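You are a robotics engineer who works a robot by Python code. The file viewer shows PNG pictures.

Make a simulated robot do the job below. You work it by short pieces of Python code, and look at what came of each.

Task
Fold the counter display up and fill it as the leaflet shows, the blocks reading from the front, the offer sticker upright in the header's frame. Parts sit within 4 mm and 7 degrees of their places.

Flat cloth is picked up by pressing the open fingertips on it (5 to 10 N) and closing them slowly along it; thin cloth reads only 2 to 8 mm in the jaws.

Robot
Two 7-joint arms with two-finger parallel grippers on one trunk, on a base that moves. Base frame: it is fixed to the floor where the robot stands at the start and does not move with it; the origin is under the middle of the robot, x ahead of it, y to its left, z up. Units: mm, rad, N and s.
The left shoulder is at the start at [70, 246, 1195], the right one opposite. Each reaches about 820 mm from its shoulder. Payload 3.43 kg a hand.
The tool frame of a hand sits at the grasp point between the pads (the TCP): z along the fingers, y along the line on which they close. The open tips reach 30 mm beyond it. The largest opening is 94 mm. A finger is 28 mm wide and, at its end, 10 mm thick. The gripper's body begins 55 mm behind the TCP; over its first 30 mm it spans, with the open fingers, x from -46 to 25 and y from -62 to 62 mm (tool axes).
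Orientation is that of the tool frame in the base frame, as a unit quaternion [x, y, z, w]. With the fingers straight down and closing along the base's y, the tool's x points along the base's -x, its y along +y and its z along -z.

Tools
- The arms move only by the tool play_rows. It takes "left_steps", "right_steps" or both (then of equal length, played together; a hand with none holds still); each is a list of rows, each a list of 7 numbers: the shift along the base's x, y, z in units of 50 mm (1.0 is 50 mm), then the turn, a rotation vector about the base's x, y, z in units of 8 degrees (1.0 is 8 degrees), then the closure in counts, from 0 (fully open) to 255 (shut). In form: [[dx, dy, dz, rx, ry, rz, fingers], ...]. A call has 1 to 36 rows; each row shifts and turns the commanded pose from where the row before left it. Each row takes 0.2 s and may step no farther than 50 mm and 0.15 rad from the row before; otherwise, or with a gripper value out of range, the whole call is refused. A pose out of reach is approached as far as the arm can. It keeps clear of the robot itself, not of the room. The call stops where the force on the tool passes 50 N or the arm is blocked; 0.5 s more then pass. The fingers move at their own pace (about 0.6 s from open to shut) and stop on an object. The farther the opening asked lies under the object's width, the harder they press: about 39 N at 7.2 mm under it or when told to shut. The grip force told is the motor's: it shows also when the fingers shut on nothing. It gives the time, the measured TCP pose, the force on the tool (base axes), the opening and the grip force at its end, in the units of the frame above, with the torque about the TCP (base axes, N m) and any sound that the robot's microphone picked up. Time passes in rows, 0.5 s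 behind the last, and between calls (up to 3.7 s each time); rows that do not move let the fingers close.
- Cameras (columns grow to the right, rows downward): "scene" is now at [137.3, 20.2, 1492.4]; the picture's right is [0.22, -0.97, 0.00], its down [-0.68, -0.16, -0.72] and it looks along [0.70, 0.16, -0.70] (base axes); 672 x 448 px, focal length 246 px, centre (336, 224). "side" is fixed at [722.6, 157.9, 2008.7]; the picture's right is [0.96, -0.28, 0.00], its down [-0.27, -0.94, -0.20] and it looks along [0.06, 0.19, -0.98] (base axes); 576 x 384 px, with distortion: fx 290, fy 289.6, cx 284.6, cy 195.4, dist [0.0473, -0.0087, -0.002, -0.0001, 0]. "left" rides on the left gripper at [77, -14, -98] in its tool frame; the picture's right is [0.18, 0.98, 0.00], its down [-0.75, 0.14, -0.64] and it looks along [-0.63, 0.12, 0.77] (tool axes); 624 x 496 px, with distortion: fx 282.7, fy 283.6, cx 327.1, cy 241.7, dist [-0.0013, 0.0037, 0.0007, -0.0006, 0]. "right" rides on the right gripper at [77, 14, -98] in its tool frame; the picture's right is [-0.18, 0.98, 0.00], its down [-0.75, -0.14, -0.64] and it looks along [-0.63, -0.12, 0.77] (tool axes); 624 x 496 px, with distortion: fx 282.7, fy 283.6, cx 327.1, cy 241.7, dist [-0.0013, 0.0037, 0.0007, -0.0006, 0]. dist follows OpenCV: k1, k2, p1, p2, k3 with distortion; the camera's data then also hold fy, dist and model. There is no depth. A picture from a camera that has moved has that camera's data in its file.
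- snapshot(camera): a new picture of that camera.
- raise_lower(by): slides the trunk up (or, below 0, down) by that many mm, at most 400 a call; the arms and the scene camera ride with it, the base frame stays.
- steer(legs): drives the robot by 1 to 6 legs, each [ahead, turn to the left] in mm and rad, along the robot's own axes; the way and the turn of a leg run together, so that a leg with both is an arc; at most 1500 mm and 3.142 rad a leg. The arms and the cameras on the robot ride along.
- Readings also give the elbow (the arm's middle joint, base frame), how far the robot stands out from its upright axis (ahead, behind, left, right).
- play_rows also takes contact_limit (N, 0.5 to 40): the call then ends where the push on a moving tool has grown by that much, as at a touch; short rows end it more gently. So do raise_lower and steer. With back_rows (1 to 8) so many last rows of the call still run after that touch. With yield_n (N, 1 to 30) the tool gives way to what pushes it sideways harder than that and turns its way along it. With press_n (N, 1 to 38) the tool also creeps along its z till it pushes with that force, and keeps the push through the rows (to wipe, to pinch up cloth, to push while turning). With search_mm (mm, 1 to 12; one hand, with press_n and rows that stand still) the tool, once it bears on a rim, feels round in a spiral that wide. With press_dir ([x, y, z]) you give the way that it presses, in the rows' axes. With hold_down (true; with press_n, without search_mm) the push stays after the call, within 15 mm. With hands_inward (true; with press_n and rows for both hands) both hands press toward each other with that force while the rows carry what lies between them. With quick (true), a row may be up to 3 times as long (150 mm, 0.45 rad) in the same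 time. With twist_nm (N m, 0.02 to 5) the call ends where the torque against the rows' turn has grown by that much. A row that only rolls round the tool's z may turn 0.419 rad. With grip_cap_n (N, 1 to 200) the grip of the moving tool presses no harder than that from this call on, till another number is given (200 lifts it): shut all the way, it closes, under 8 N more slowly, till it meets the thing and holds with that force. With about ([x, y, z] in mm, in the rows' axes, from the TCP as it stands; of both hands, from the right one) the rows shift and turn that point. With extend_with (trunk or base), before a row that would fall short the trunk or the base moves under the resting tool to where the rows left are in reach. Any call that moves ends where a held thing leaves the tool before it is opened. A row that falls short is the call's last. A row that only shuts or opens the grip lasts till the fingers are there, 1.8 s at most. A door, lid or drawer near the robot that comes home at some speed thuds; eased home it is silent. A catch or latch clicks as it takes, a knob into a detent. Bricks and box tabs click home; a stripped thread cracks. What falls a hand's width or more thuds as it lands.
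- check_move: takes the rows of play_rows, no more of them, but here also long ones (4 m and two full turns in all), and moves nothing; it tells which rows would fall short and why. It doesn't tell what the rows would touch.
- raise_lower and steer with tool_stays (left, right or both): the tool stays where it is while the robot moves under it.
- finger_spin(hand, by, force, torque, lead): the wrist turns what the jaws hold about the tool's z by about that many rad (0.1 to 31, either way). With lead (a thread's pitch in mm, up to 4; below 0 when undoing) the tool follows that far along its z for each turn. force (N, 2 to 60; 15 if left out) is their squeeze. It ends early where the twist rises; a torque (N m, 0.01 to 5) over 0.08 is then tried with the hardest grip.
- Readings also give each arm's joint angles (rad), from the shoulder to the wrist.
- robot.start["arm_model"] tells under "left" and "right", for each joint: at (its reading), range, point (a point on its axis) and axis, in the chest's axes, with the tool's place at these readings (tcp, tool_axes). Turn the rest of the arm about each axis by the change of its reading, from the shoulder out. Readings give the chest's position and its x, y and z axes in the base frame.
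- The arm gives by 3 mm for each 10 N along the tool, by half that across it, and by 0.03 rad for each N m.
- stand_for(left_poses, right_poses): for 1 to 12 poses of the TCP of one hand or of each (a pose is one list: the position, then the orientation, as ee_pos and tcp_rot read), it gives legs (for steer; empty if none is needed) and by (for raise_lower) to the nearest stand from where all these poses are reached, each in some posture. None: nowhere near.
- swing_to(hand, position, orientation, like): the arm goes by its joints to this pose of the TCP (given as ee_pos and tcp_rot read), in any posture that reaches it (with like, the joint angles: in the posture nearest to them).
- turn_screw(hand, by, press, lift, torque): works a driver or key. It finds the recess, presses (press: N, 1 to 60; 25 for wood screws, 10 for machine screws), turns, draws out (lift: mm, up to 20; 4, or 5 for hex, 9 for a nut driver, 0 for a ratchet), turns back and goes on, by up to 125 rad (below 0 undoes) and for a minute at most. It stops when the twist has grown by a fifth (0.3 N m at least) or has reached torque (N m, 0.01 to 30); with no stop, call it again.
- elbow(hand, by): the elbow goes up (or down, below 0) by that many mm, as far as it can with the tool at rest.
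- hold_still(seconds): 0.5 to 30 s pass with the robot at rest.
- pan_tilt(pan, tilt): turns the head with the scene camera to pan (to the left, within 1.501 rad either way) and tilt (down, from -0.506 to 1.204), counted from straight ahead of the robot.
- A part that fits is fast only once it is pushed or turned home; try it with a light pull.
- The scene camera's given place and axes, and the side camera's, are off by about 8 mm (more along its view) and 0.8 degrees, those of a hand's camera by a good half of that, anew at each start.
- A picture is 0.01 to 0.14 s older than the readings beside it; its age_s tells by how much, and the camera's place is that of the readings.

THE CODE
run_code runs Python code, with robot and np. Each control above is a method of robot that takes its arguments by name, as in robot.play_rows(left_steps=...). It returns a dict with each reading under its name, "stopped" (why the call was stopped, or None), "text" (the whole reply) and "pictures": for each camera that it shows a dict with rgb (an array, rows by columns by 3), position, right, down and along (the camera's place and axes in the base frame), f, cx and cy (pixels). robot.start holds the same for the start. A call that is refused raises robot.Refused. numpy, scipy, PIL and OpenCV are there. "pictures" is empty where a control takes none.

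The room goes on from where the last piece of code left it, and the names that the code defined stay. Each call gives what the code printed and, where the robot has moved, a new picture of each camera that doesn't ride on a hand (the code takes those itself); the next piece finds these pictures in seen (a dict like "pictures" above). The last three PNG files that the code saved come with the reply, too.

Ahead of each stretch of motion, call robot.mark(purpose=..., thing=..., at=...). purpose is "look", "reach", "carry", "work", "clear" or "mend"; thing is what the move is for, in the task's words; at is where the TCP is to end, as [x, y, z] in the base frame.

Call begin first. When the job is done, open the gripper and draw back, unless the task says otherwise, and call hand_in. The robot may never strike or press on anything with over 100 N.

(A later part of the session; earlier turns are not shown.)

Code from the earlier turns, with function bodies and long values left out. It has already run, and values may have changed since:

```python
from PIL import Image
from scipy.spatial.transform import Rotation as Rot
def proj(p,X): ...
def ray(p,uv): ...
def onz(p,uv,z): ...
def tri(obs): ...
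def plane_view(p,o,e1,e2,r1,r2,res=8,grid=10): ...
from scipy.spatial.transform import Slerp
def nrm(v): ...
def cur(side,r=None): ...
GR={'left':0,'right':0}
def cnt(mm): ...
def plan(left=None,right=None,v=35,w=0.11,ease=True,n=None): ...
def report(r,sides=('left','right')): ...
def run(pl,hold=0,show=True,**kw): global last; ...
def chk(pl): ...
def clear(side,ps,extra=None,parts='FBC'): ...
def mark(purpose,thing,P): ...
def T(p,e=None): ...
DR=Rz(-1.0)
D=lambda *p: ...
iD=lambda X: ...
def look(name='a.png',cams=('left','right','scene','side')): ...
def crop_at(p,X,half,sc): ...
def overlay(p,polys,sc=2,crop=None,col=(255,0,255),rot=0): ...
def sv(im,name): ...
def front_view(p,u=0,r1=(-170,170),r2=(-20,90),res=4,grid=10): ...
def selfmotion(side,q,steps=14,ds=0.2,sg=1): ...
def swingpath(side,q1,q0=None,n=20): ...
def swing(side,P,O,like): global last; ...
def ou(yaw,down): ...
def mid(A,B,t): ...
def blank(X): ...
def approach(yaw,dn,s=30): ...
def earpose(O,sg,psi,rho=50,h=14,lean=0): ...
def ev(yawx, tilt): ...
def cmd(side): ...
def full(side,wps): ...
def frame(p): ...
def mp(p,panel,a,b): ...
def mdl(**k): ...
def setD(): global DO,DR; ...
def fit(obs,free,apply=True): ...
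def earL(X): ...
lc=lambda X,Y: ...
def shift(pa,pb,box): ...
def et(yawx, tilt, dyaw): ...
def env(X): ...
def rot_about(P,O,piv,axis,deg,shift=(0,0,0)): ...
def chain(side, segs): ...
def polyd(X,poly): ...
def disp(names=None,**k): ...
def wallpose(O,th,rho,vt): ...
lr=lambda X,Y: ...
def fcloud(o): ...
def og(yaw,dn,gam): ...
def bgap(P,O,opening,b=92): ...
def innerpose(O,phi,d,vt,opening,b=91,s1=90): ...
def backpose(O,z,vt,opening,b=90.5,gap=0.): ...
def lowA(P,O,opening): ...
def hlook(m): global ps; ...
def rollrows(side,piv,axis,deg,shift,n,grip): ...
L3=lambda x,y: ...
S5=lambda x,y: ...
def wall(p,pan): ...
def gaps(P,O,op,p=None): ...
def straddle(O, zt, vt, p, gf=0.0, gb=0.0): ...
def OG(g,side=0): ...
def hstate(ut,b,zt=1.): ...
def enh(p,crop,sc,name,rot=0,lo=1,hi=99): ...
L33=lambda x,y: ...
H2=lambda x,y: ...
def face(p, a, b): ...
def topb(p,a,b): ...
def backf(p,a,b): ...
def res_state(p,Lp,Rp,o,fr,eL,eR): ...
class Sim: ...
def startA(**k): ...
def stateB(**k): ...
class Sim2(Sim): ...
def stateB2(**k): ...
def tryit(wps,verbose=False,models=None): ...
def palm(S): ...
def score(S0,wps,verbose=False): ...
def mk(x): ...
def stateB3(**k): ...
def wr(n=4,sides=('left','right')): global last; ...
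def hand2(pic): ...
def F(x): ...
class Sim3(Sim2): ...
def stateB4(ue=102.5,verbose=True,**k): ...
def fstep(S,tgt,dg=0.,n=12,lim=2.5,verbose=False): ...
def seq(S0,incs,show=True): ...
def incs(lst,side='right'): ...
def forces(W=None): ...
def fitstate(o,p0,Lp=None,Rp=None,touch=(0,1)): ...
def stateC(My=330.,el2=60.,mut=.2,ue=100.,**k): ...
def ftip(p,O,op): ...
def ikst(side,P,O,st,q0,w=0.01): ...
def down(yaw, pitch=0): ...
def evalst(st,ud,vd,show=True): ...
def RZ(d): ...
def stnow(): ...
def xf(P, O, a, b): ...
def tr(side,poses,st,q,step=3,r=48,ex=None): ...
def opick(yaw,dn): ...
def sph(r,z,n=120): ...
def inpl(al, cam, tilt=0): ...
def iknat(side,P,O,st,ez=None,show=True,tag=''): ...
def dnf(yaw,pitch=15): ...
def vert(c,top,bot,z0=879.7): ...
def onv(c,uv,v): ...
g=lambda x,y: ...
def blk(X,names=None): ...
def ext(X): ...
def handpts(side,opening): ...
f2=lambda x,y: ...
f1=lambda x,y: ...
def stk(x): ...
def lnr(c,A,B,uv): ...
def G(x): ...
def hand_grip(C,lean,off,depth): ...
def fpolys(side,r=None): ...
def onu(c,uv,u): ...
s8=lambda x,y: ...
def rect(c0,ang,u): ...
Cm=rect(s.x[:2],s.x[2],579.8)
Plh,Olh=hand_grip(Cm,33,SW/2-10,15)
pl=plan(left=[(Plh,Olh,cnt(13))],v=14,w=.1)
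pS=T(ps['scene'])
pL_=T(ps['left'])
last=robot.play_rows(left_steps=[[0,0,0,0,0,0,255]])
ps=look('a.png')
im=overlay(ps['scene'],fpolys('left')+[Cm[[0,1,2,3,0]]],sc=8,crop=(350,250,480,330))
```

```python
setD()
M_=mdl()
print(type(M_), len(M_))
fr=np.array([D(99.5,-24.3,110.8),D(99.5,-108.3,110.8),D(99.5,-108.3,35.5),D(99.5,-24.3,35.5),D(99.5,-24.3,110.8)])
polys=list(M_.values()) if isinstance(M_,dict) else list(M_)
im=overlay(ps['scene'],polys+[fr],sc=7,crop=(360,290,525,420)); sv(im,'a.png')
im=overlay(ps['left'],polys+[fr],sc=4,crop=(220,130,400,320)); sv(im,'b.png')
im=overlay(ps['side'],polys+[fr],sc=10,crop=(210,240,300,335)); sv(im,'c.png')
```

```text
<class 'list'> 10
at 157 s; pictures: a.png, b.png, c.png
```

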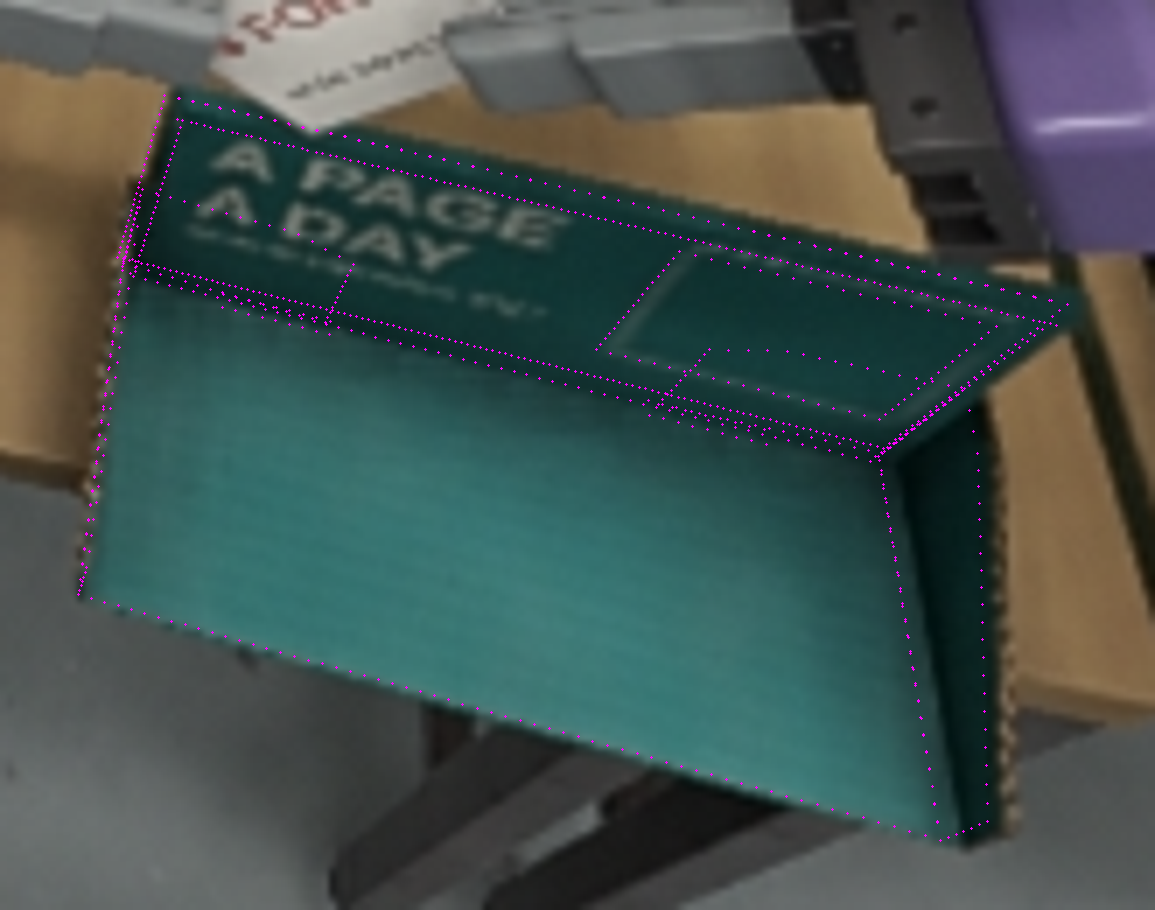

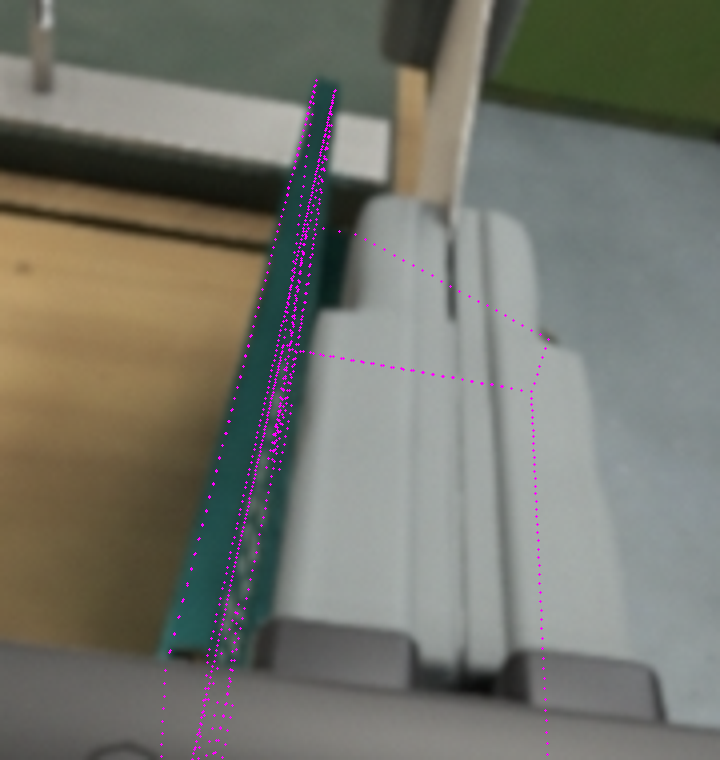

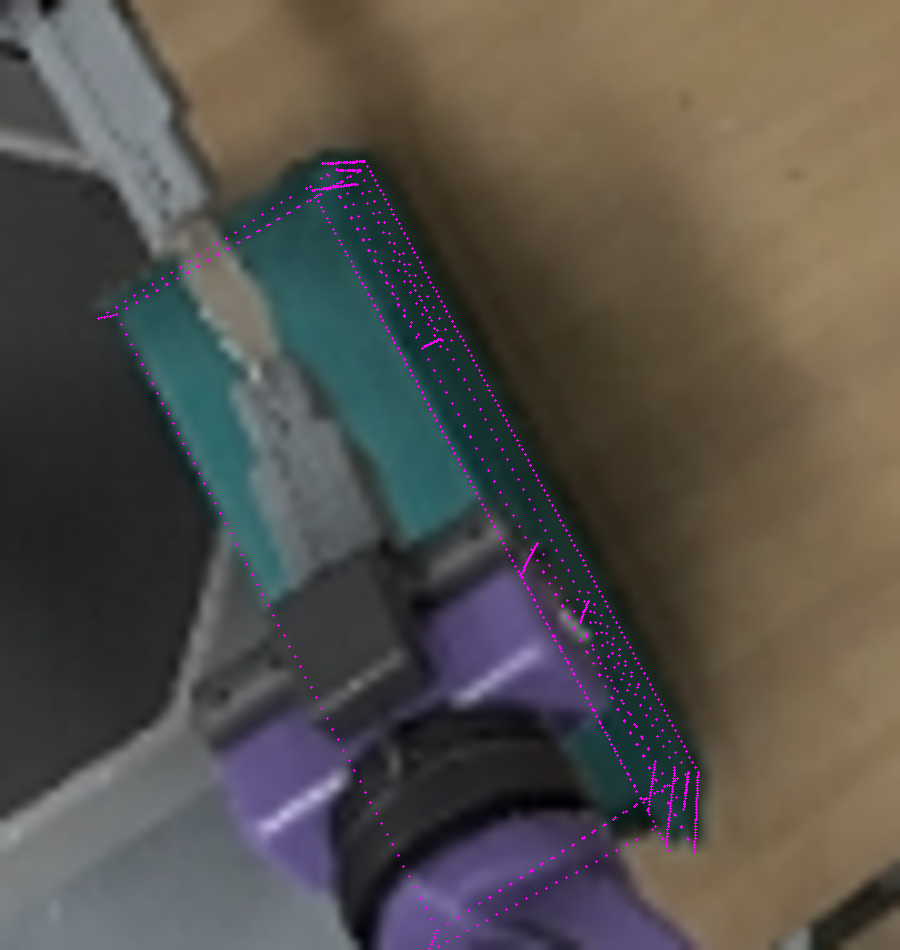

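```python
Pl,Ol=cur('left')
SKL=(Cm-Pl)@Ol   # sticker corners in left tool frame
SKL[:,1]=0
print(np.round(SKL,1))
print('model polys'); 
for m_ in M_: print(np.round([iD(x) for x in m_[:8]],1).tolist())
def stkpose(vc,zc,gap,yaw,roll=0):
    # left pose such that sticker upright, centre at (vc,zc) in D, right edge 'gap' in front of face, yawed
    c=SKL.mean(0); up_=nrm(SKL[0]+SKL[1]-SKL[2]-SKL[3]); lf=nrm(SKL[0]+SKL[3]-SKL[1]-SKL[2]); lf=nrm(lf-up_*(lf@up_)); fw=np.cross(lf,up_)
    A=np.column_stack([fw,lf,up_])
    Rw=DR@Rot.from_euler('z',yaw,degrees=True).as_matrix()@Rot.from_euler('x',roll,degrees=True).as_matrix()
    O=Rw@A.T
    W=(SKL-c)@O.T
    Wd=W@DR
    uc=99.5-gap-Wd[:,0].max()
    P=D(uc,vc,zc)-O@c
    return P,O
P,O=stkpose(-66.3,72.1,0,12)
print(P,O.round(3))
print([iD(P+O@s).round(1).tolist() for s in SKL])
for f_ in fpolys('left'):
    print(np.round((f_-Pl)@Ol,1).tolist())
```

```text
[[ -0.8   0.   11.7]
 [ 62.1   0.   52.5]
 [ 27.    0.  106.6]
 [-35.9   0.   65.8]]
model polys
[[-0.0, 123.0, 0.0], [106.5, 123.0, 0.0], [106.5, -123.0, 0.0], [0.0, -123.0, 0.0]]
[[-0.0, 123.0, 0.0], [-0.0, 123.5, 28.5], [85.0, 124.1, 61.0], [103.5, 124.1, 61.0], [103.5, 123.0, 0.0]]
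[[0.0, -123.0, 0.0], [0.0, -122.8, 28.5], [85.0, -122.5, 61.0], [103.5, -122.5, 61.0], [103.5, -123.0, 0.0]]
[[103.5, 123.1, 3.0], [103.5, 124.1, 61.0], [100.9, 74.1, 61.9], [100.0, 55.0, 52.2], [100.0, 54.2, 4.2]]
[[103.5, -123.0, 3.0], [103.5, -122.5, 61.0], [102.0, -72.5, 60.6], [101.4, -53.6, 50.4], [101.4, -54.0, 2.4]]
[[106.5, 125.0, 0.0], [107.3, 125.0, 117.5], [107.3, -125.0, 117.5], [106.5, -125.0, 0.0]]
[[107.3, 120.5, 117.5], [100.3, 120.5, 117.7], [100.3, -120.5, 117.7], [107.3, -120.5, 117.5]]
[[100.3, 119.0, 117.7], [100.3, 119.0, 2.2], [100.3, -119.0, 2.2], [100.3, -119.0, 117.7]]
[[98.2, 51.7, 0.0], [102.8, 51.7, 0.0], [102.8, 88.0, 0.0], [98.2, 88.0, 0.0]]
[[98.2, -51.7, 0.0], [102.8, -51.7, 0.0], [102.8, -88.0, 0.0], [98.2, -88.0, 0.0]]
[ 582.6 -123.3  995.1] [[ 0.2 -1.   0.1]
 [-0.8 -0.2 -0.5]
 [ 0.5  0.  -0.8]]
[[83.9, -29.6, 104.3], [99.5, -103.0, 104.3], [99.5, -103.0, 39.9], [83.9, -29.6, 39.9]]
[[-14.0, -0.0, 30.0], [14.0, -0.0, 30.0], [14.0, 0.0, -40.0], [-14.0, 0.0, -40.0]]
[[-14.0, 13.5, 5.0], [14.0, 13.5, 5.0], [14.0, 17.0, -40.0], [-14.0, 17.0, -40.0]]
[[-14.0, -0.0, 30.0], [14.0, -0.0, 30.0], [14.0, 0.0, -40.0], [-14.0, 0.0, -40.0]]
[[-14.0, -13.5, 5.0], [14.0, -13.5, 5.0], [14.0, -17.0, -40.0], [-14.0, -17.0, -40.0]]
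at 157 s; pictures: none, as the robot has not moved
```

```python
YAW=13
Pt,Ot=stkpose(-66.3,72.1,7,YAW)
Pr0,Or0=cur('right')
Opn=DR@inpl(125,90)
def pinch(s,ud,vt=-80,zt=66):
    return D(ud,vt,zt)-Opn[:,2]*(30+s)
Ppre=pinch(62,90)
print(Pt,Ppre)
Lw=[(Pl+np.array([-1,-25,0]),mid(Ol,Ot,0.15) if False else Slerp([0,1],Rot.from_matrix([Ol,Ot]))(0.2).as_matrix(),255),
    (np.array([575,-70,1055.]),Slerp([0,1],Rot.from_matrix([Ol,Ot]))(0.75).as_matrix(),255),
    (Pt,Ot,255)]
Rw=[(Pr0-Or0[:,2]*40+np.array([0,-10,-12]),Or0,cnt(44)),
    (np.array([584,-195,1075.]),Opn,cnt(44)),
    (Ppre,Opn,cnt(44))]
GRs=dict(GR); GR['right']=cnt(44)
pl=plan(left=Lw,right=Rw)
GR.update(GRs)
for a_,b_ in zip(pl['left'],pl['right']):
    sk=a_[0]+SKL@a_[1].T
    rel=(sk-b_[0])@b_[1]
    print(np.round(a_[0]),np.round(b_[0]),round(a_[2]),round(b_[2]),'stk in R frame zmin',rel[:,2].min().round(0),'y',rel[:,1].round(0), 'stk uD max',max(iD(x)[0] for x in sk).round(1))
chk(pl)
print(clear('left',pl['left'],ext)); print(clear('right',pl['right'],ext))
```

```text
[ 574.2 -123.2  995.1] [ 586.7 -254.7  999.3]
[ 579.   55. 1091.] [ 580.  -55. 1119.] 255 136 stk in R frame zmin 6.0 y [0. 0. 0. 0.] stk uD max 77.9
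[ 579.   50. 1091.] [ 580.  -67. 1124.] 255 136 stk in R frame zmin 15.0 y [ 0. -0. -1.  0.] stk uD max 78.9
[ 579.   38. 1091.] [ 580.  -89. 1130.] 255 136 stk in R frame zmin 32.0 y [ 1. -1. -2. -0.] stk uD max 80.8
[ 578.   22. 1091.] [ 580. -116. 1128.] 255 136 stk in R frame zmin 47.0 y [ 2. -2. -4.  0.] stk uD max 82.8
[ 577.    4. 1087.] [ 581. -141. 1117.] 255 136 stk in R frame zmin 55.0 y [ 4. -2. -4.  2.] stk uD max 84.7
[ 577.  -15. 1081.] [ 582. -163. 1101.] 255 136 stk in R frame zmin 54.0 y [ 7. -1. -3.  5.] stk uD max 86.3
[ 576.  -36. 1073.] [ 583. -184. 1084.] 255 136 stk in R frame zmin 52.0 y [10. -1. -3.  8.] stk uD max 87.7
[ 575.  -58. 1062.] [ 584. -205. 1066.] 255 136 stk in R frame zmin 50.0 y [12. -1. -3. 10.] stk uD max 89.1
[ 575.  -80. 1048.] [ 585. -223. 1046.] 255 136 stk in R frame zmin 48.0 y [13. -1. -3. 11.] stk uD max 90.5
[ 574. -102. 1025.] [ 586. -239. 1025.] 255 136 stk in R frame zmin 48.0 y [14. -2. -3. 13.] stk uD max 91.6
[ 574. -117. 1005.] [ 586. -250. 1008.] 255 136 stk in R frame zmin 50.0 y [14. -2. -3. 14.] stk uD max 92.2
[ 574. -123.  995.] [ 587. -255.  999.] 255 136 stk in R frame zmin 51.0 y [14. -3. -3. 14.] stk uD max 92.5
11 rows: every row is in reach
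left clearance {('B', 'board'): (52.4, 0), ('F', 'display'): (5.2, 11), ('B', 'display'): (23.9, 11)}
None
right clearance {('F', 'display'): (2.6, 9)}
None
at 157 s; pictures: scene, side
```

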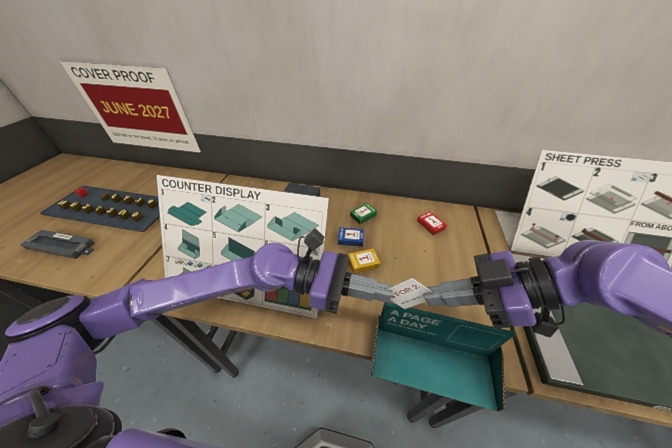

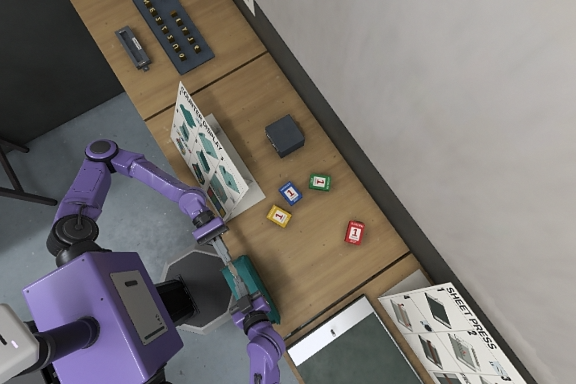

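```python
Ppre=pinch(64,92)
G=cnt(56)
Rw=[(Pr0-Or0[:,2]*40+np.array([0,-10,-12]),Or0,G),
    (np.array([586,-202,1075.]),Opn,G),
    (Ppre,Opn,G)]
GRs=dict(GR); GR['right']=cnt(24)
pl=plan(left=Lw,right=Rw,n=14)
GR.update(GRs)
chk(pl); clear('left',pl['left'],ext); clear('right',pl['right'],ext)
print([round(w[2]) for w in pl['right']])
mark('clear','offer sticker',Pr0)
last=robot.play_rows(right_steps=[[0,0,0,0,0,0,cnt(24)]]); GR['right']=cnt(24); report(last)
if last['stopped'] is None and last['right_opening']>15:
    mark('carry','offer sticker',Pt)
    run(pl)
ps=look('a.png')
Pl,Ol=cur('left'); sk=Pl+SKL@Ol.T
polys=M_+[fr,sk[[0,1,2,3,0]]]
sv(overlay(ps['scene'],polys,sc=7,crop=(390,270,555,420)),'a.png')
sv(overlay(ps['left'],polys,sc=3,crop=(170,20,450,320)),'b.png')
sv(overlay(ps['right'],polys,sc=3,crop=(170,20,450,320),rot=2),'c.png')
```

```text
14 rows: every row is in reach
left clearance {('B', 'board'): (52.4, 0), ('F', 'display'): (5.2, 14), ('B', 'display'): (23.9, 14)}
right clearance {('F', 'display'): (11.1, 12)}
[190, 173, 139, 103, 103, 103, 103, 103, 103, 103, 103, 103, 103, 103, 103]
t 158.0 stopped: None
  left TCP [ 579.4   55.1 1091.3] tip [ 579.6   25.1 1089.7] z [0.006, -0.999, -0.053] x [-0.002, -0.053, 0.999] F [ 0.2 -0.1  0.3] M [-0.02, 0.01, 0.01] open 0.0 gf 36.1 q [0.72, 1.03, 2.14, 2.27, 2.24, 0.57, -1.39]
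  right TCP [ 579.7  -55.5 1119.1] tip [ 579.8  -31.  1101.9] z [0.001, 0.819, -0.574] x [0.0, -0.574, -0.819] F [ 0.1  0.2 -0.4] M [-0.02, 0.01, -0.05] open 24.0 gf 0.1 q [1.91, 1.34, 1.33, 2.32, -0.52, -0.98, -0.6]
  >> left_mean force: [-0.28, -0.11, 0.44]
  >> right_mean force: [0.39, -0.03, -0.09]
  >> right joints allow a turn about the tool's z of: [4.887, -2.443]
t 161.3 stopped: None
  left TCP [ 573.5 -121.5  995.8] tip [ 576.8 -137.4  970.6] z [0.111, -0.53, -0.841] x [0.174, -0.822, 0.542] F [-0.  -0.5 -0.9] M [-0.02, -0.0, 0.04] open 0.0 gf 35.9 q [1.63, 0.15, 1.4, 1.86, 1.07, 1.01, 0.18]
  right TCP [ 589.9 -257.9 1000.2] tip [ 590.3 -233.3  983.1] z [0.013, 0.821, -0.571] x [-0.015, -0.571, -0.821] F [ 0.6 -0.2 -0.4] M [0.01, -0.0, 0.02] open 56.0 gf 0.0 q [1.8, 1.7, 1.09, 2.0, -0.31, -1.39, -1.16]
  >> left joints allow a turn about the tool's z of: [3.316, -3.84]
  >> right joints allow a turn about the tool's z of: [4.189, -1.92]
at 161 s; pictures: scene, side, a.png, b.png, c.png
```

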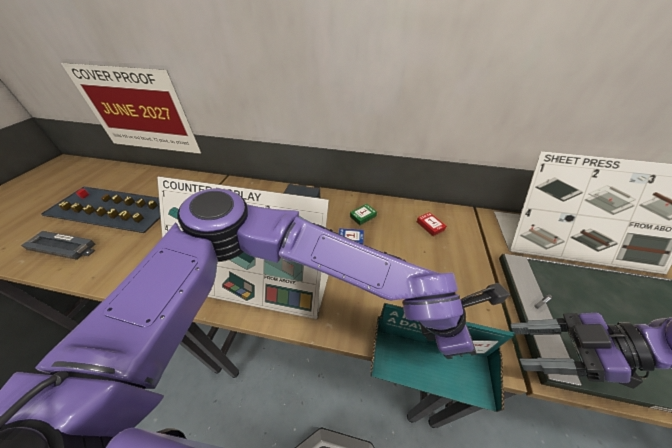

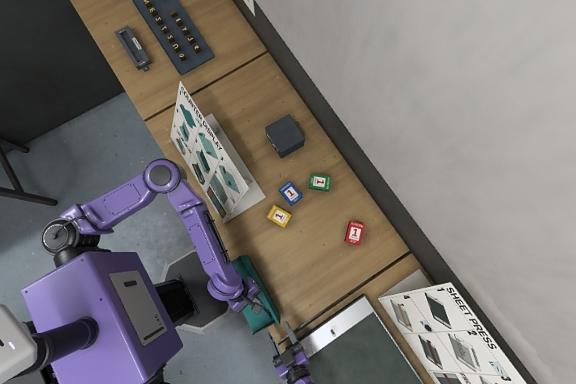

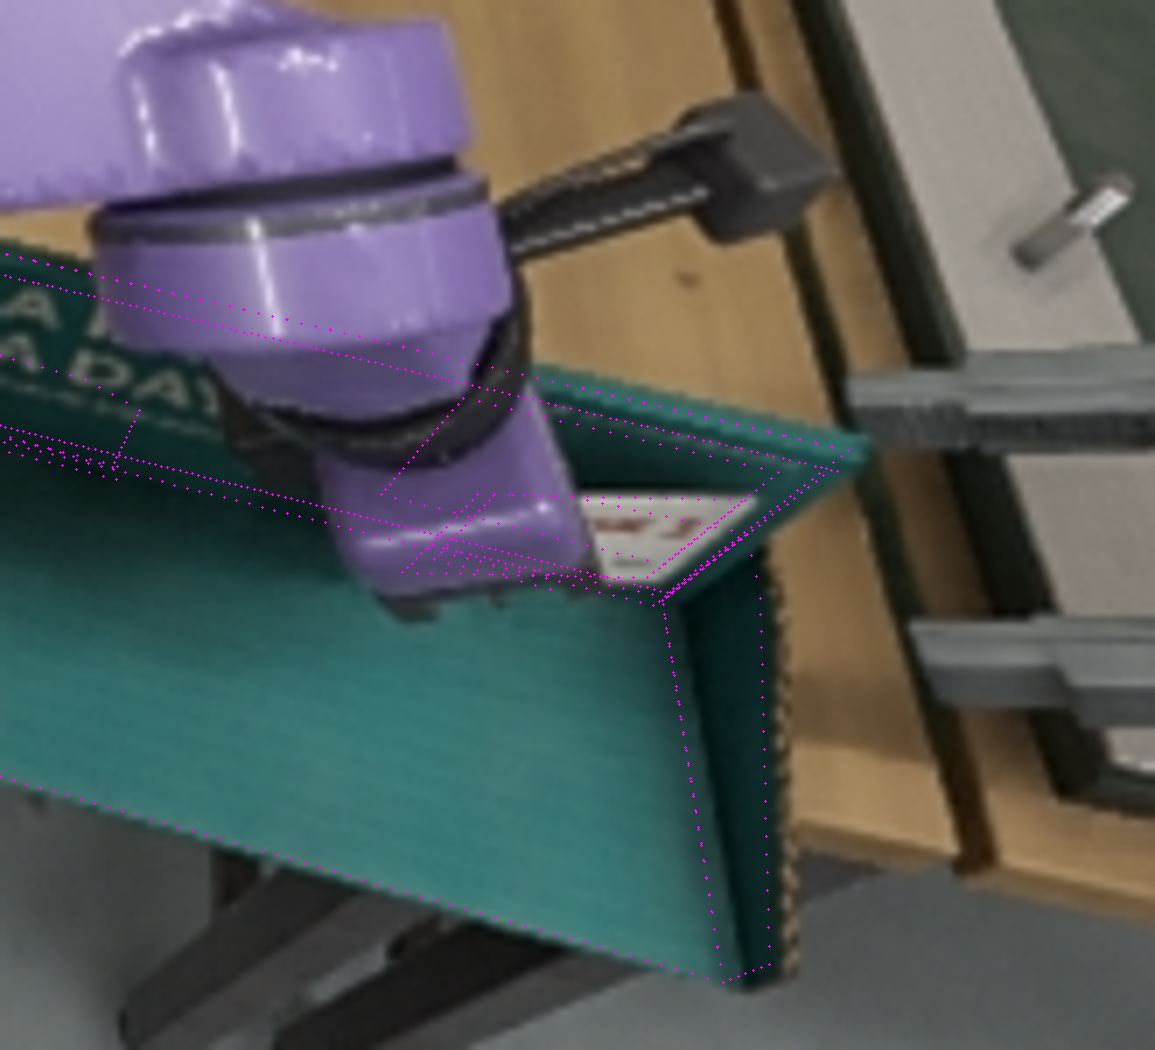

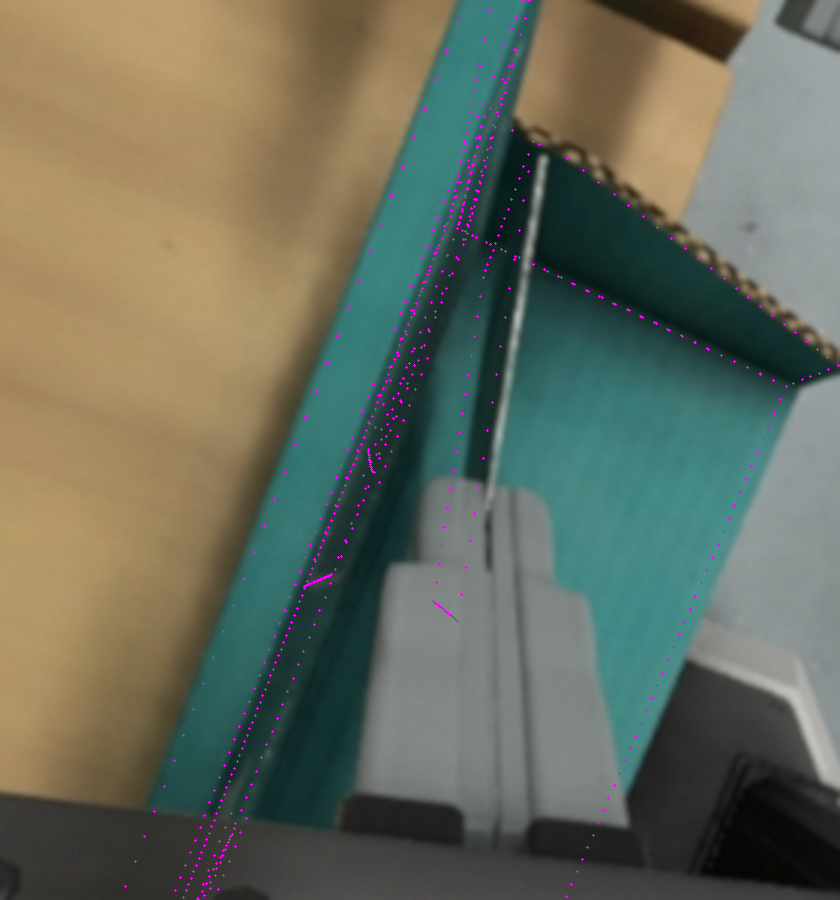

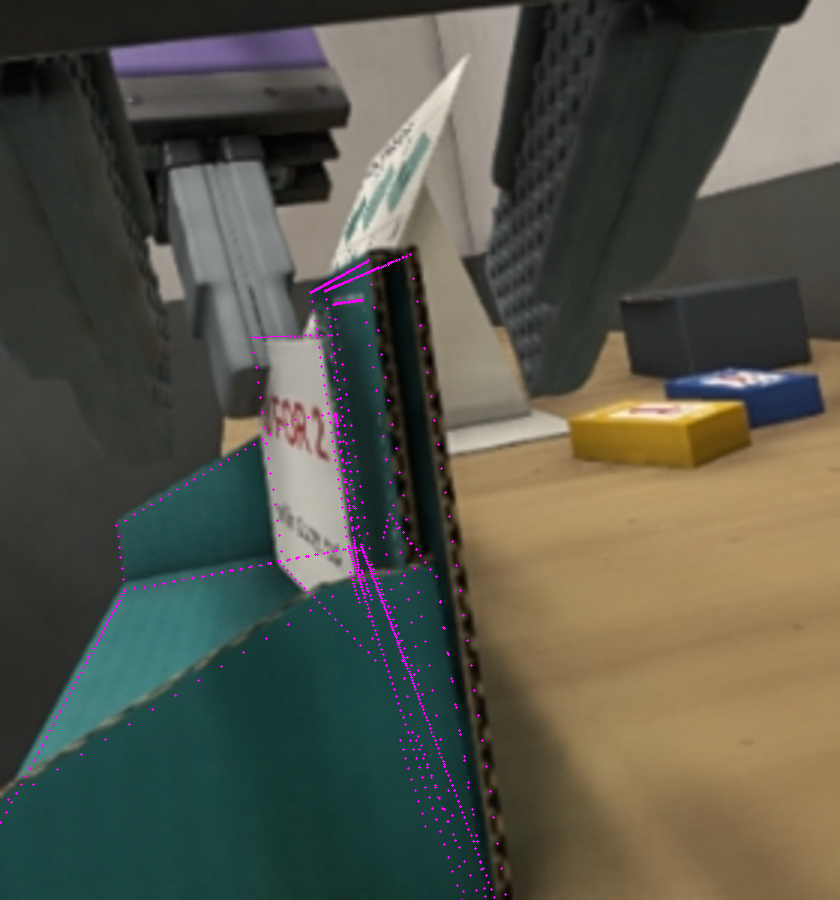

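```python
SKP=ps
enh(ps['left'],(290,0,380,110),10,'a.png')
enh(ps['right'],(310,115,400,245),9,'b.png',rot=2) if False else None
Image.fromarray(ps['right']['rgb'][110:250,300:400]).resize((900,1260),Image.BICUBIC).save('b.png')
Image.fromarray(ps['scene']['rgb'][315:365,455:520]).resize((65*16,50*16),Image.BICUBIC).save('c.png')
```

```text
at 161 s; pictures: a.png, b.png, c.png
```

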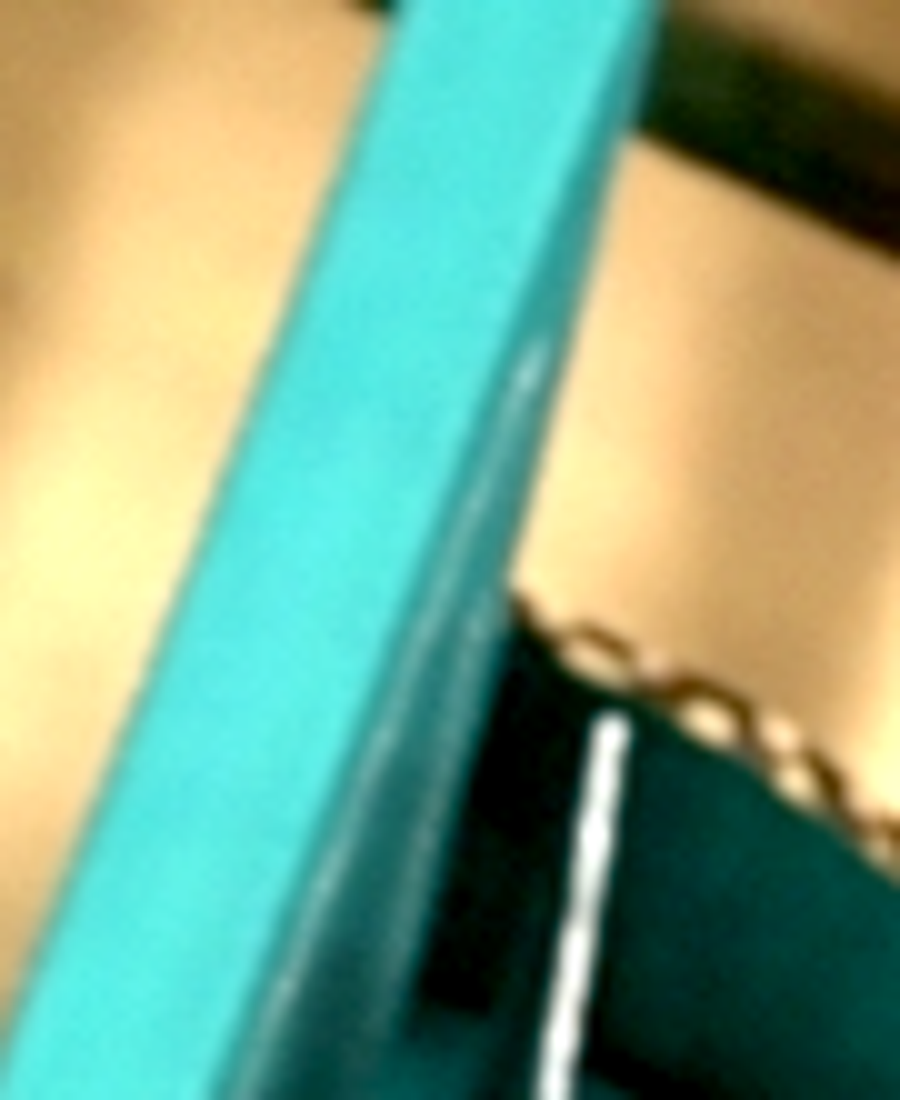

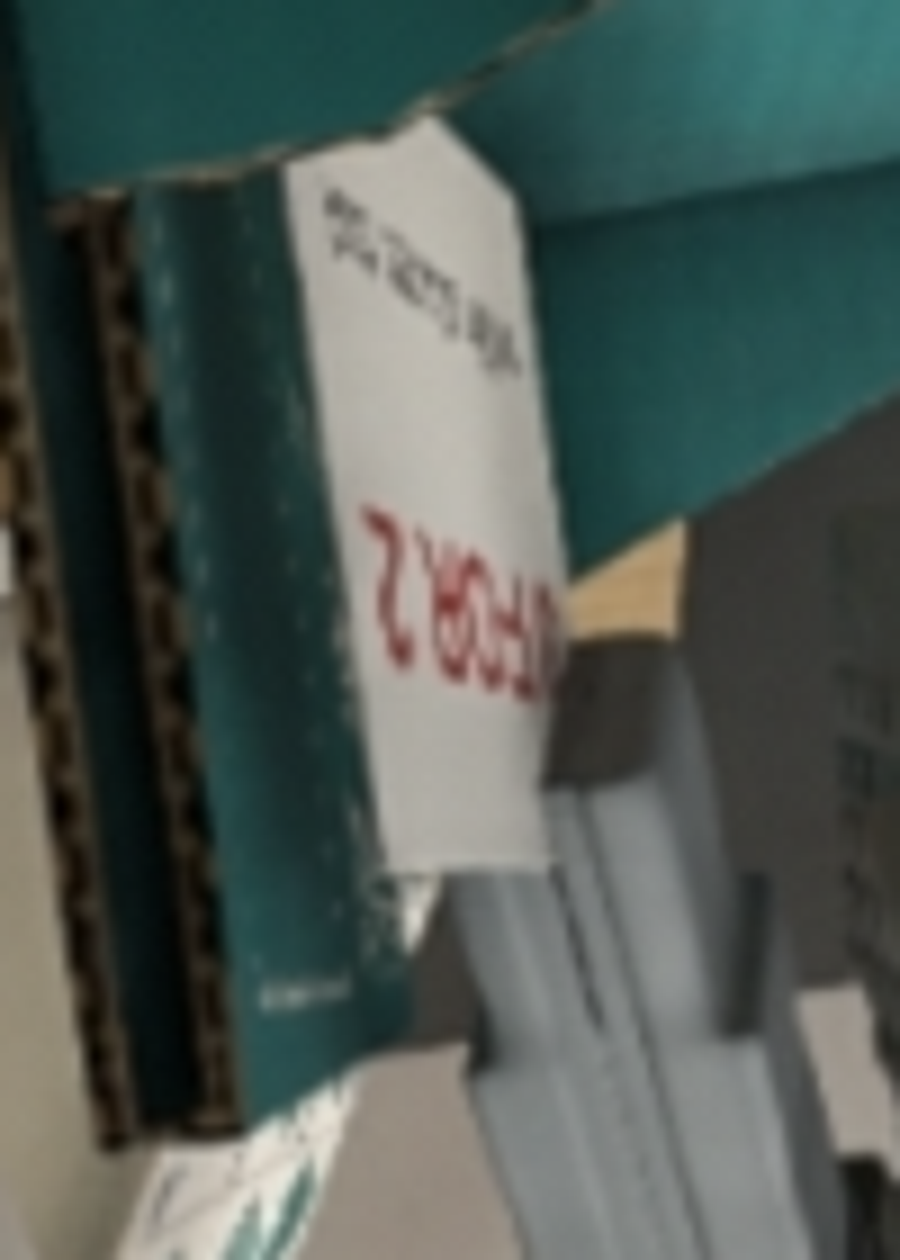

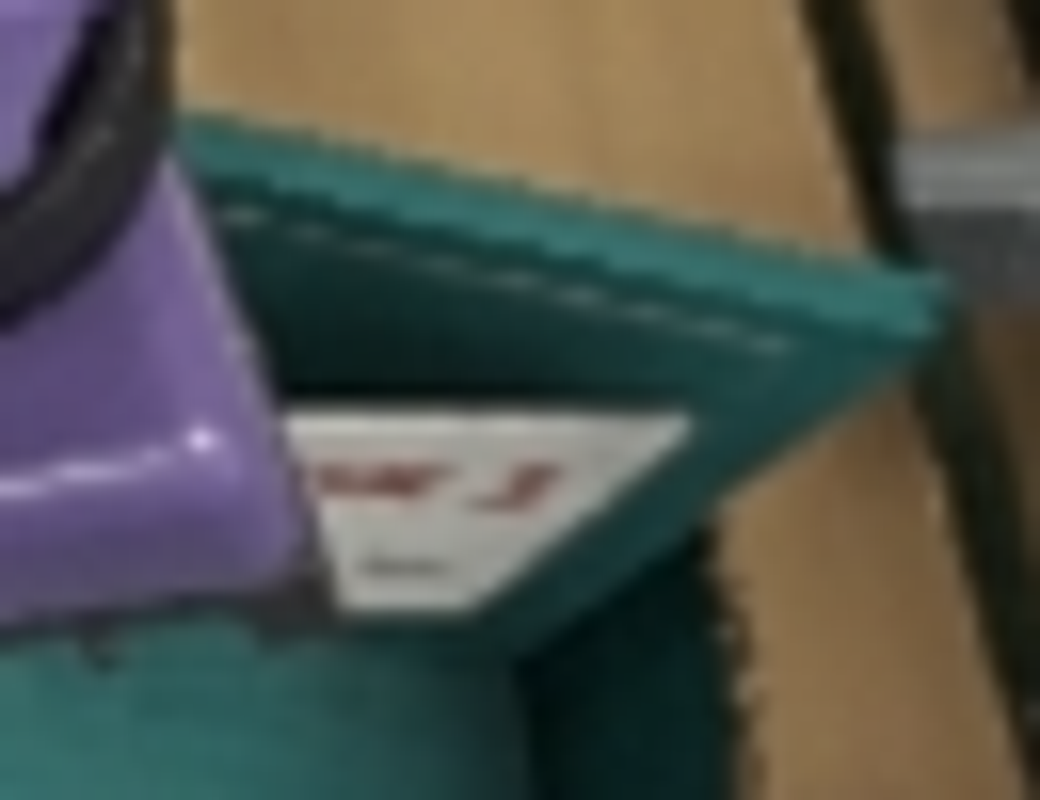

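```python
Lc,Rc,Sc=T(ps['left']),T(ps['right']),T(ps['scene'])
def t2(*o): 
    r=tri(list(o)); return r
A=t2((Lc,(350.6,70.3)),(Rc,(342.8,205.9))); print('stk TR',A)
B=t2((Lc,(342.8,34.7)),(Rc,(328.6,220.3))); print('frame TR',B)
A=A[0] if isinstance(A,tuple) else A; B=B[0] if isinstance(B,tuple) else B
print(iD(A),iD(B),iD(A)-iD(B))
print('model stk',[iD(x).round(1) for x in sk])
for nm,X,uv in [('stk',A,(498.4,340.3)),('frame',B,(504.5,336.4))]:
    print(nm,proj(Sc,X),uv)
A3=t2((Sc,(498.4,340.3)),(Rc,(342.8,205.9))); B3=t2((Sc,(504.5,336.4)),(Rc,(328.6,220.3))); print(A3,B3)
A3=A3[0] if isinstance(A3,tuple) else A3; B3=B3[0] if isinstance(B3,tuple) else B3
print(iD(A3)-iD(B3))
def onvD(c,uv,vd):
    d=ray(c,uv); d=d[1] if isinstance(d,tuple) else d
    o=iD(c['position']); dd=DR.T@d
    return o+dd*(vd-o[1])/dd[1]
print('hdr corner',onvD(Rc,(326.9,235.6),-120.5),'frame TL',onvD(Rc,(338.4,218.9),-24.3),'stk BL',onvD(Rc,(356.7,131.4),-28))
```

```text
stk TR (array([ 588.5, -200.3,  984.1]), [array([-0.3, -0.2]), array([ 0.2, -0. ])])
frame TR (array([ 597.2, -208.8,  991.4]), [array([-0.5, -0.4]), array([ 0.4, -0.1])])
[  90.5 -100.9  103.6] [  99.4 -109.2  110.9] [-8.9  8.4 -7.3]
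model stk [array([ 74.9, -28. , 105. ]), array([  92.2, -101. ,  104.8]), array([  92.1, -100.8,   40.3]), array([ 74.8, -27.8,  40.5])]
stk [[496.4 342.5]] (498.4, 340.3)
frame [[501.8 337.6]] (504.5, 336.4)
(array([ 590.6, -203.8,  985.4]), [array([-0.1,  1.3]), array([-3.3,  2.4])]) (array([ 598.5, -213.4,  992.4]), [array([-0.1,  1. ]), array([-2.5,  2. ])])
[-8.1  9.4 -7. ]
Traceback (most recent call last):
  File "code148", line 19, in <module>
    print('hdr corner',onvD(Rc,(326.9,235.6),-120.5),'frame TL',onvD(Rc,(338.4,218.9),-24.3),'stk BL',onvD(Rc,(356.7,131.4),-28))
                       ~~~~^^^^^^^^^^^^^^^^^^^^^^^^^
  File "code148", line 17, in onvD
    o=iD(c['position']); dd=DR.T@d
                            ~~~~^~
ValueError: matmul: Input operand 1 has a mismatch in its core dimension 0, with gufunc signature (n?,k),(k,m?)->(n?,m?) (size 1 is different from 3)
at 161 s; pictures: none, as the robot has not moved
```

```python
def onvD(c,uv,vd):
    dd=DR.T@np.ravel(ray(c,uv))[:3]
    o=iD(c['position'])
    return o+dd*(vd-o[1])/dd[1]
print('hdr corner',onvD(Rc,(326.9,235.6),-120.5),'frame TL',onvD(Rc,(338.4,218.9),-25.2),'stk BL',onvD(Rc,(356.7,131.4),-28))
print('top edge at finger',onvD(Rc,(300+547/9-.5,110+868/9-.5),-40))
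print('right edge low',onvD(Rc,(300+287/9-.5,110+165/9-.5),-100.8), 'bottom edge', onvD(Rc,(300+432/9-.5,110+115/9-.5),-62))
print('back wall rear top',onvD(Rc,(300+100/9-.5,110+1145/9-.5),-125))
print('scene BR',iD(onu(Sc,(484.2,353.1),A3[0])),'TR',iD(onu(Sc,(498.4,340.3),A3[0])))
# header wall lean: inner wall edge at z~65
print('inner edge low',onvD(Rc,(300+135/9-.5,110+195/9-.5),-119), 'inner edge high',onvD(Rc,(300+243/9-.5,110+1100/9-.5),-119))
# left cam: header top edges
for uv in [(290+395/10-.5,0),(290+0-.5,103.5),(290+625/10-.5,2),(290+212/10-.5,109)]:
    print(iD(np.ravel(onz(Lc,uv,880.5+119))))
im=plane_view(Sc,D(99.4,0,0),-DR[:,1],DR[:,2],(0,130),(0,125),res=8,grid=10)
print(type(im))
sv(im,'a.png')
```

```text
hdr corner [ 100.7 -120.5  119. ] frame TL [100.  -25.2 111. ] stk BL [ 73.7 -28.   41. ]
top edge at finger [ 79.6 -40.  103.3]
right edge low [  90.6 -100.8   56.9] bottom edge [ 80.5 -62.   43.1]
back wall rear top [ 108.9 -125.   118.1]
scene BR [  92.7 -105.1   38.1] TR [  92.6 -102.1  110.4]
inner edge low [  99.  -119.    62.6] inner edge high [ 100.7 -119.   117. ]
[ 108.7 -113.9  119. ]
[108.6 -70.7 119. ]
[ 100.  -117.4  119. ]
[ 99.8 -72.3 119. ]
<class 'numpy.ndarray'>
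at 161 s; pictures: a.png
```

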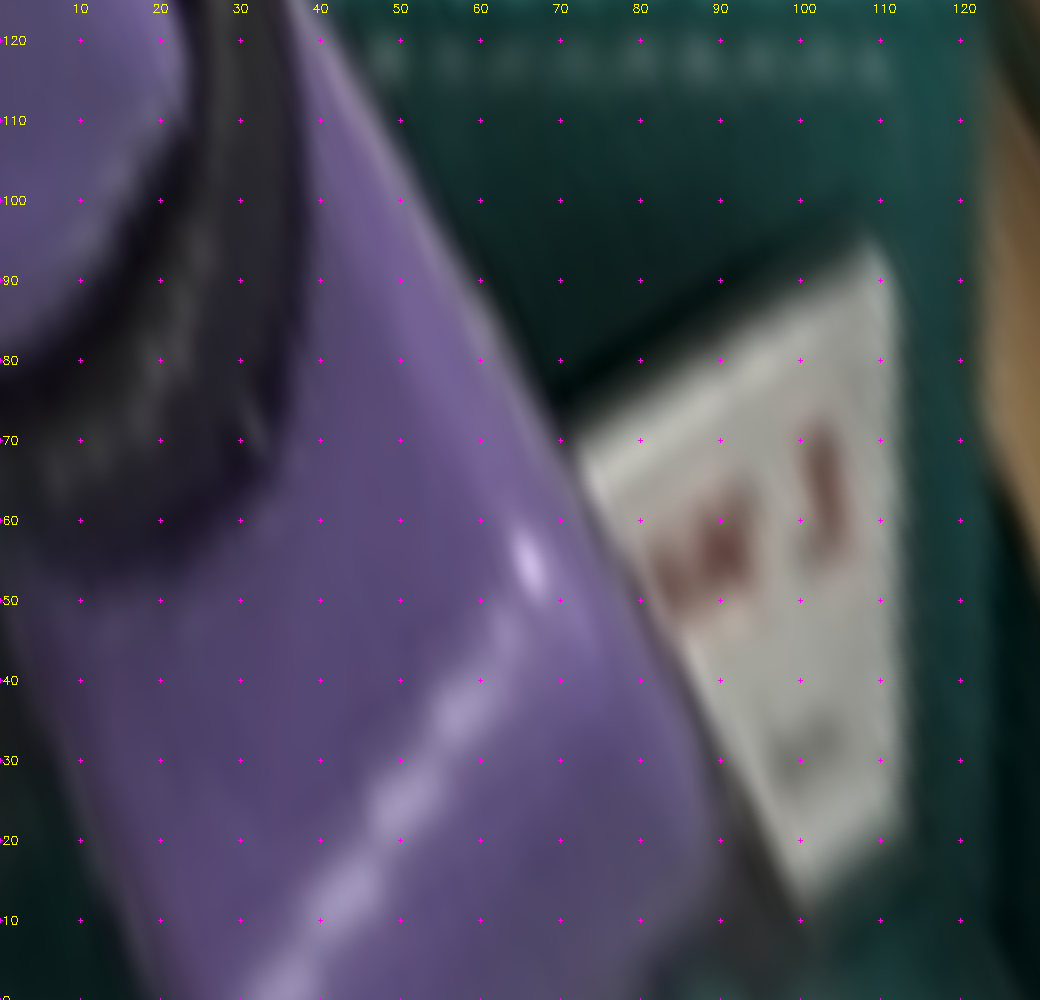

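```python
Pl,Ol=cur('left'); Plc,Olc=cmd('left')
print(Pl,Plc)
Rp=DR@Rot.from_euler('y',1.0,degrees=True).as_matrix()@DR.T   # top leans back 1 deg like the wall
cs_=Pl+Ol@SKL.mean(0)
Ot2=Rp@Ol
Pt2=cs_+DR@np.array([6.0,-3.9,1.4])-Ot2@SKL.mean(0)
Ppn=pinch(0,99.5)
pl=plan(left=[(Pt2,Ot2,255)],right=[(pinch(35,98),Opn,cnt(46)),(Ppn,Opn,cnt(36))],n=9)
for a_,b_ in zip(pl['left'],pl['right']): print(np.round(iD(a_[0]),1),np.round(iD(b_[0]),1),round(b_[2]))
chk(pl); clear('right',pl['right'],ext)
# hand to hand
Pb,Ob=pl['right'][-1][:2]
from scipy.spatial import cKDTree
import inspect
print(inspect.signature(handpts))
```

```text
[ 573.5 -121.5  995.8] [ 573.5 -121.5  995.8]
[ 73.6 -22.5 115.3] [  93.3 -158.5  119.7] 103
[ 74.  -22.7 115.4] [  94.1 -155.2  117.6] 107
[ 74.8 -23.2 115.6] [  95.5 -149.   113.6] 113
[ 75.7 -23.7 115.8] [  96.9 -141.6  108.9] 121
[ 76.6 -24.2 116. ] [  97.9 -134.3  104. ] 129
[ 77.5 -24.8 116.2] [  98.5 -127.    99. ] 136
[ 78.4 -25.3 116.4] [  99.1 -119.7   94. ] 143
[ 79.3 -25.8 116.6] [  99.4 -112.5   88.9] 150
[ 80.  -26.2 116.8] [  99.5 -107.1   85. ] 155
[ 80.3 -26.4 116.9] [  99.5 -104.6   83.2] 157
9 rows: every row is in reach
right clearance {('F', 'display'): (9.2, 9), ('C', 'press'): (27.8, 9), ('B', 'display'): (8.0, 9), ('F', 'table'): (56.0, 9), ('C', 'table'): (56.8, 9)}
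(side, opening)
at 161 s; pictures: scene, side
```

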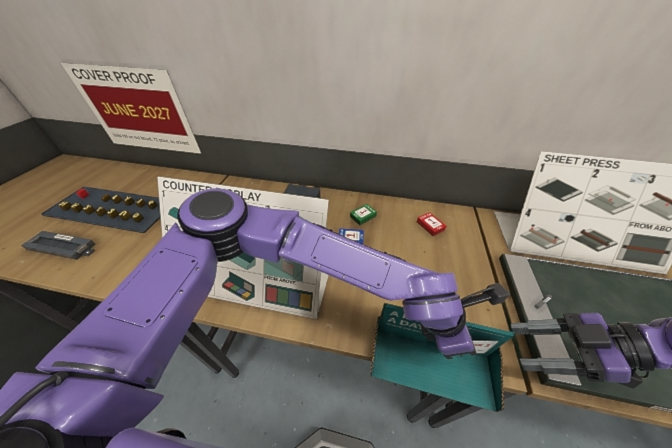

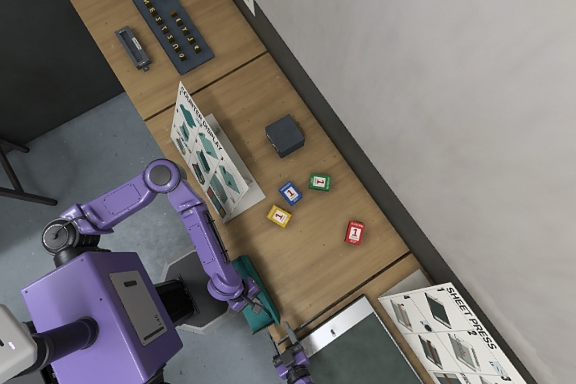

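```python
mark('carry','offer sticker',Pt2)
run(pl)
ps=look('a.png')
Pl,Ol=cur('left'); sk=Pl+SKL@Ol.T
print([iD(x).round(1) for x in sk], iD(cur('right')[0]))
polys=M_+[fr,sk[[0,1,2,3,0]]]
enh(ps['left'],(290,0,380,110),10,'a.png')
sv(overlay(ps['left'],polys,sc=3,crop=(170,0,450,320)),'b.png')
sv(overlay(ps['right'],polys,sc=3,crop=(170,60,450,360)),'c.png')
```

```text
t 163.9 stopped: None
  left TCP [ 581.1 -127.1  995.3] tip [ 584.  -143.1  970.1] z [0.099, -0.534, -0.84] x [0.178, -0.821, 0.542] F [-0.1  0.3  0. ] M [0.01, -0.03, 0.01] open 0.0 gf 36.0 q [1.62, 0.13, 1.41, 1.82, 1.1, 1.01, 0.14]
  right TCP [ 596.8 -202.   963.9] tip [ 597.5 -177.5  946.6] z [0.024, 0.817, -0.576] x [-0.012, -0.576, -0.818] F [0.6 0.  1.3] M [-0.01, -0.03, -0.05] open 36.0 gf 0.0 q [1.76, 1.57, 1.0, 2.05, -0.4, -1.1, -1.27]
  >> left joints allow a turn about the tool's z of: [3.142, -3.84]
  >> right joints allow a turn about the tool's z of: [4.189, -1.745]
[array([ 82.4, -33.5, 104.5]), array([  99.4, -106.5,  104.4]), array([  98.6, -106.6,   39.9]), array([ 81.5, -33.6,  40. ])] [  98.8 -102.5   83.4]
at 164 s; pictures: scene, side, a.png, b.png, c.png
```

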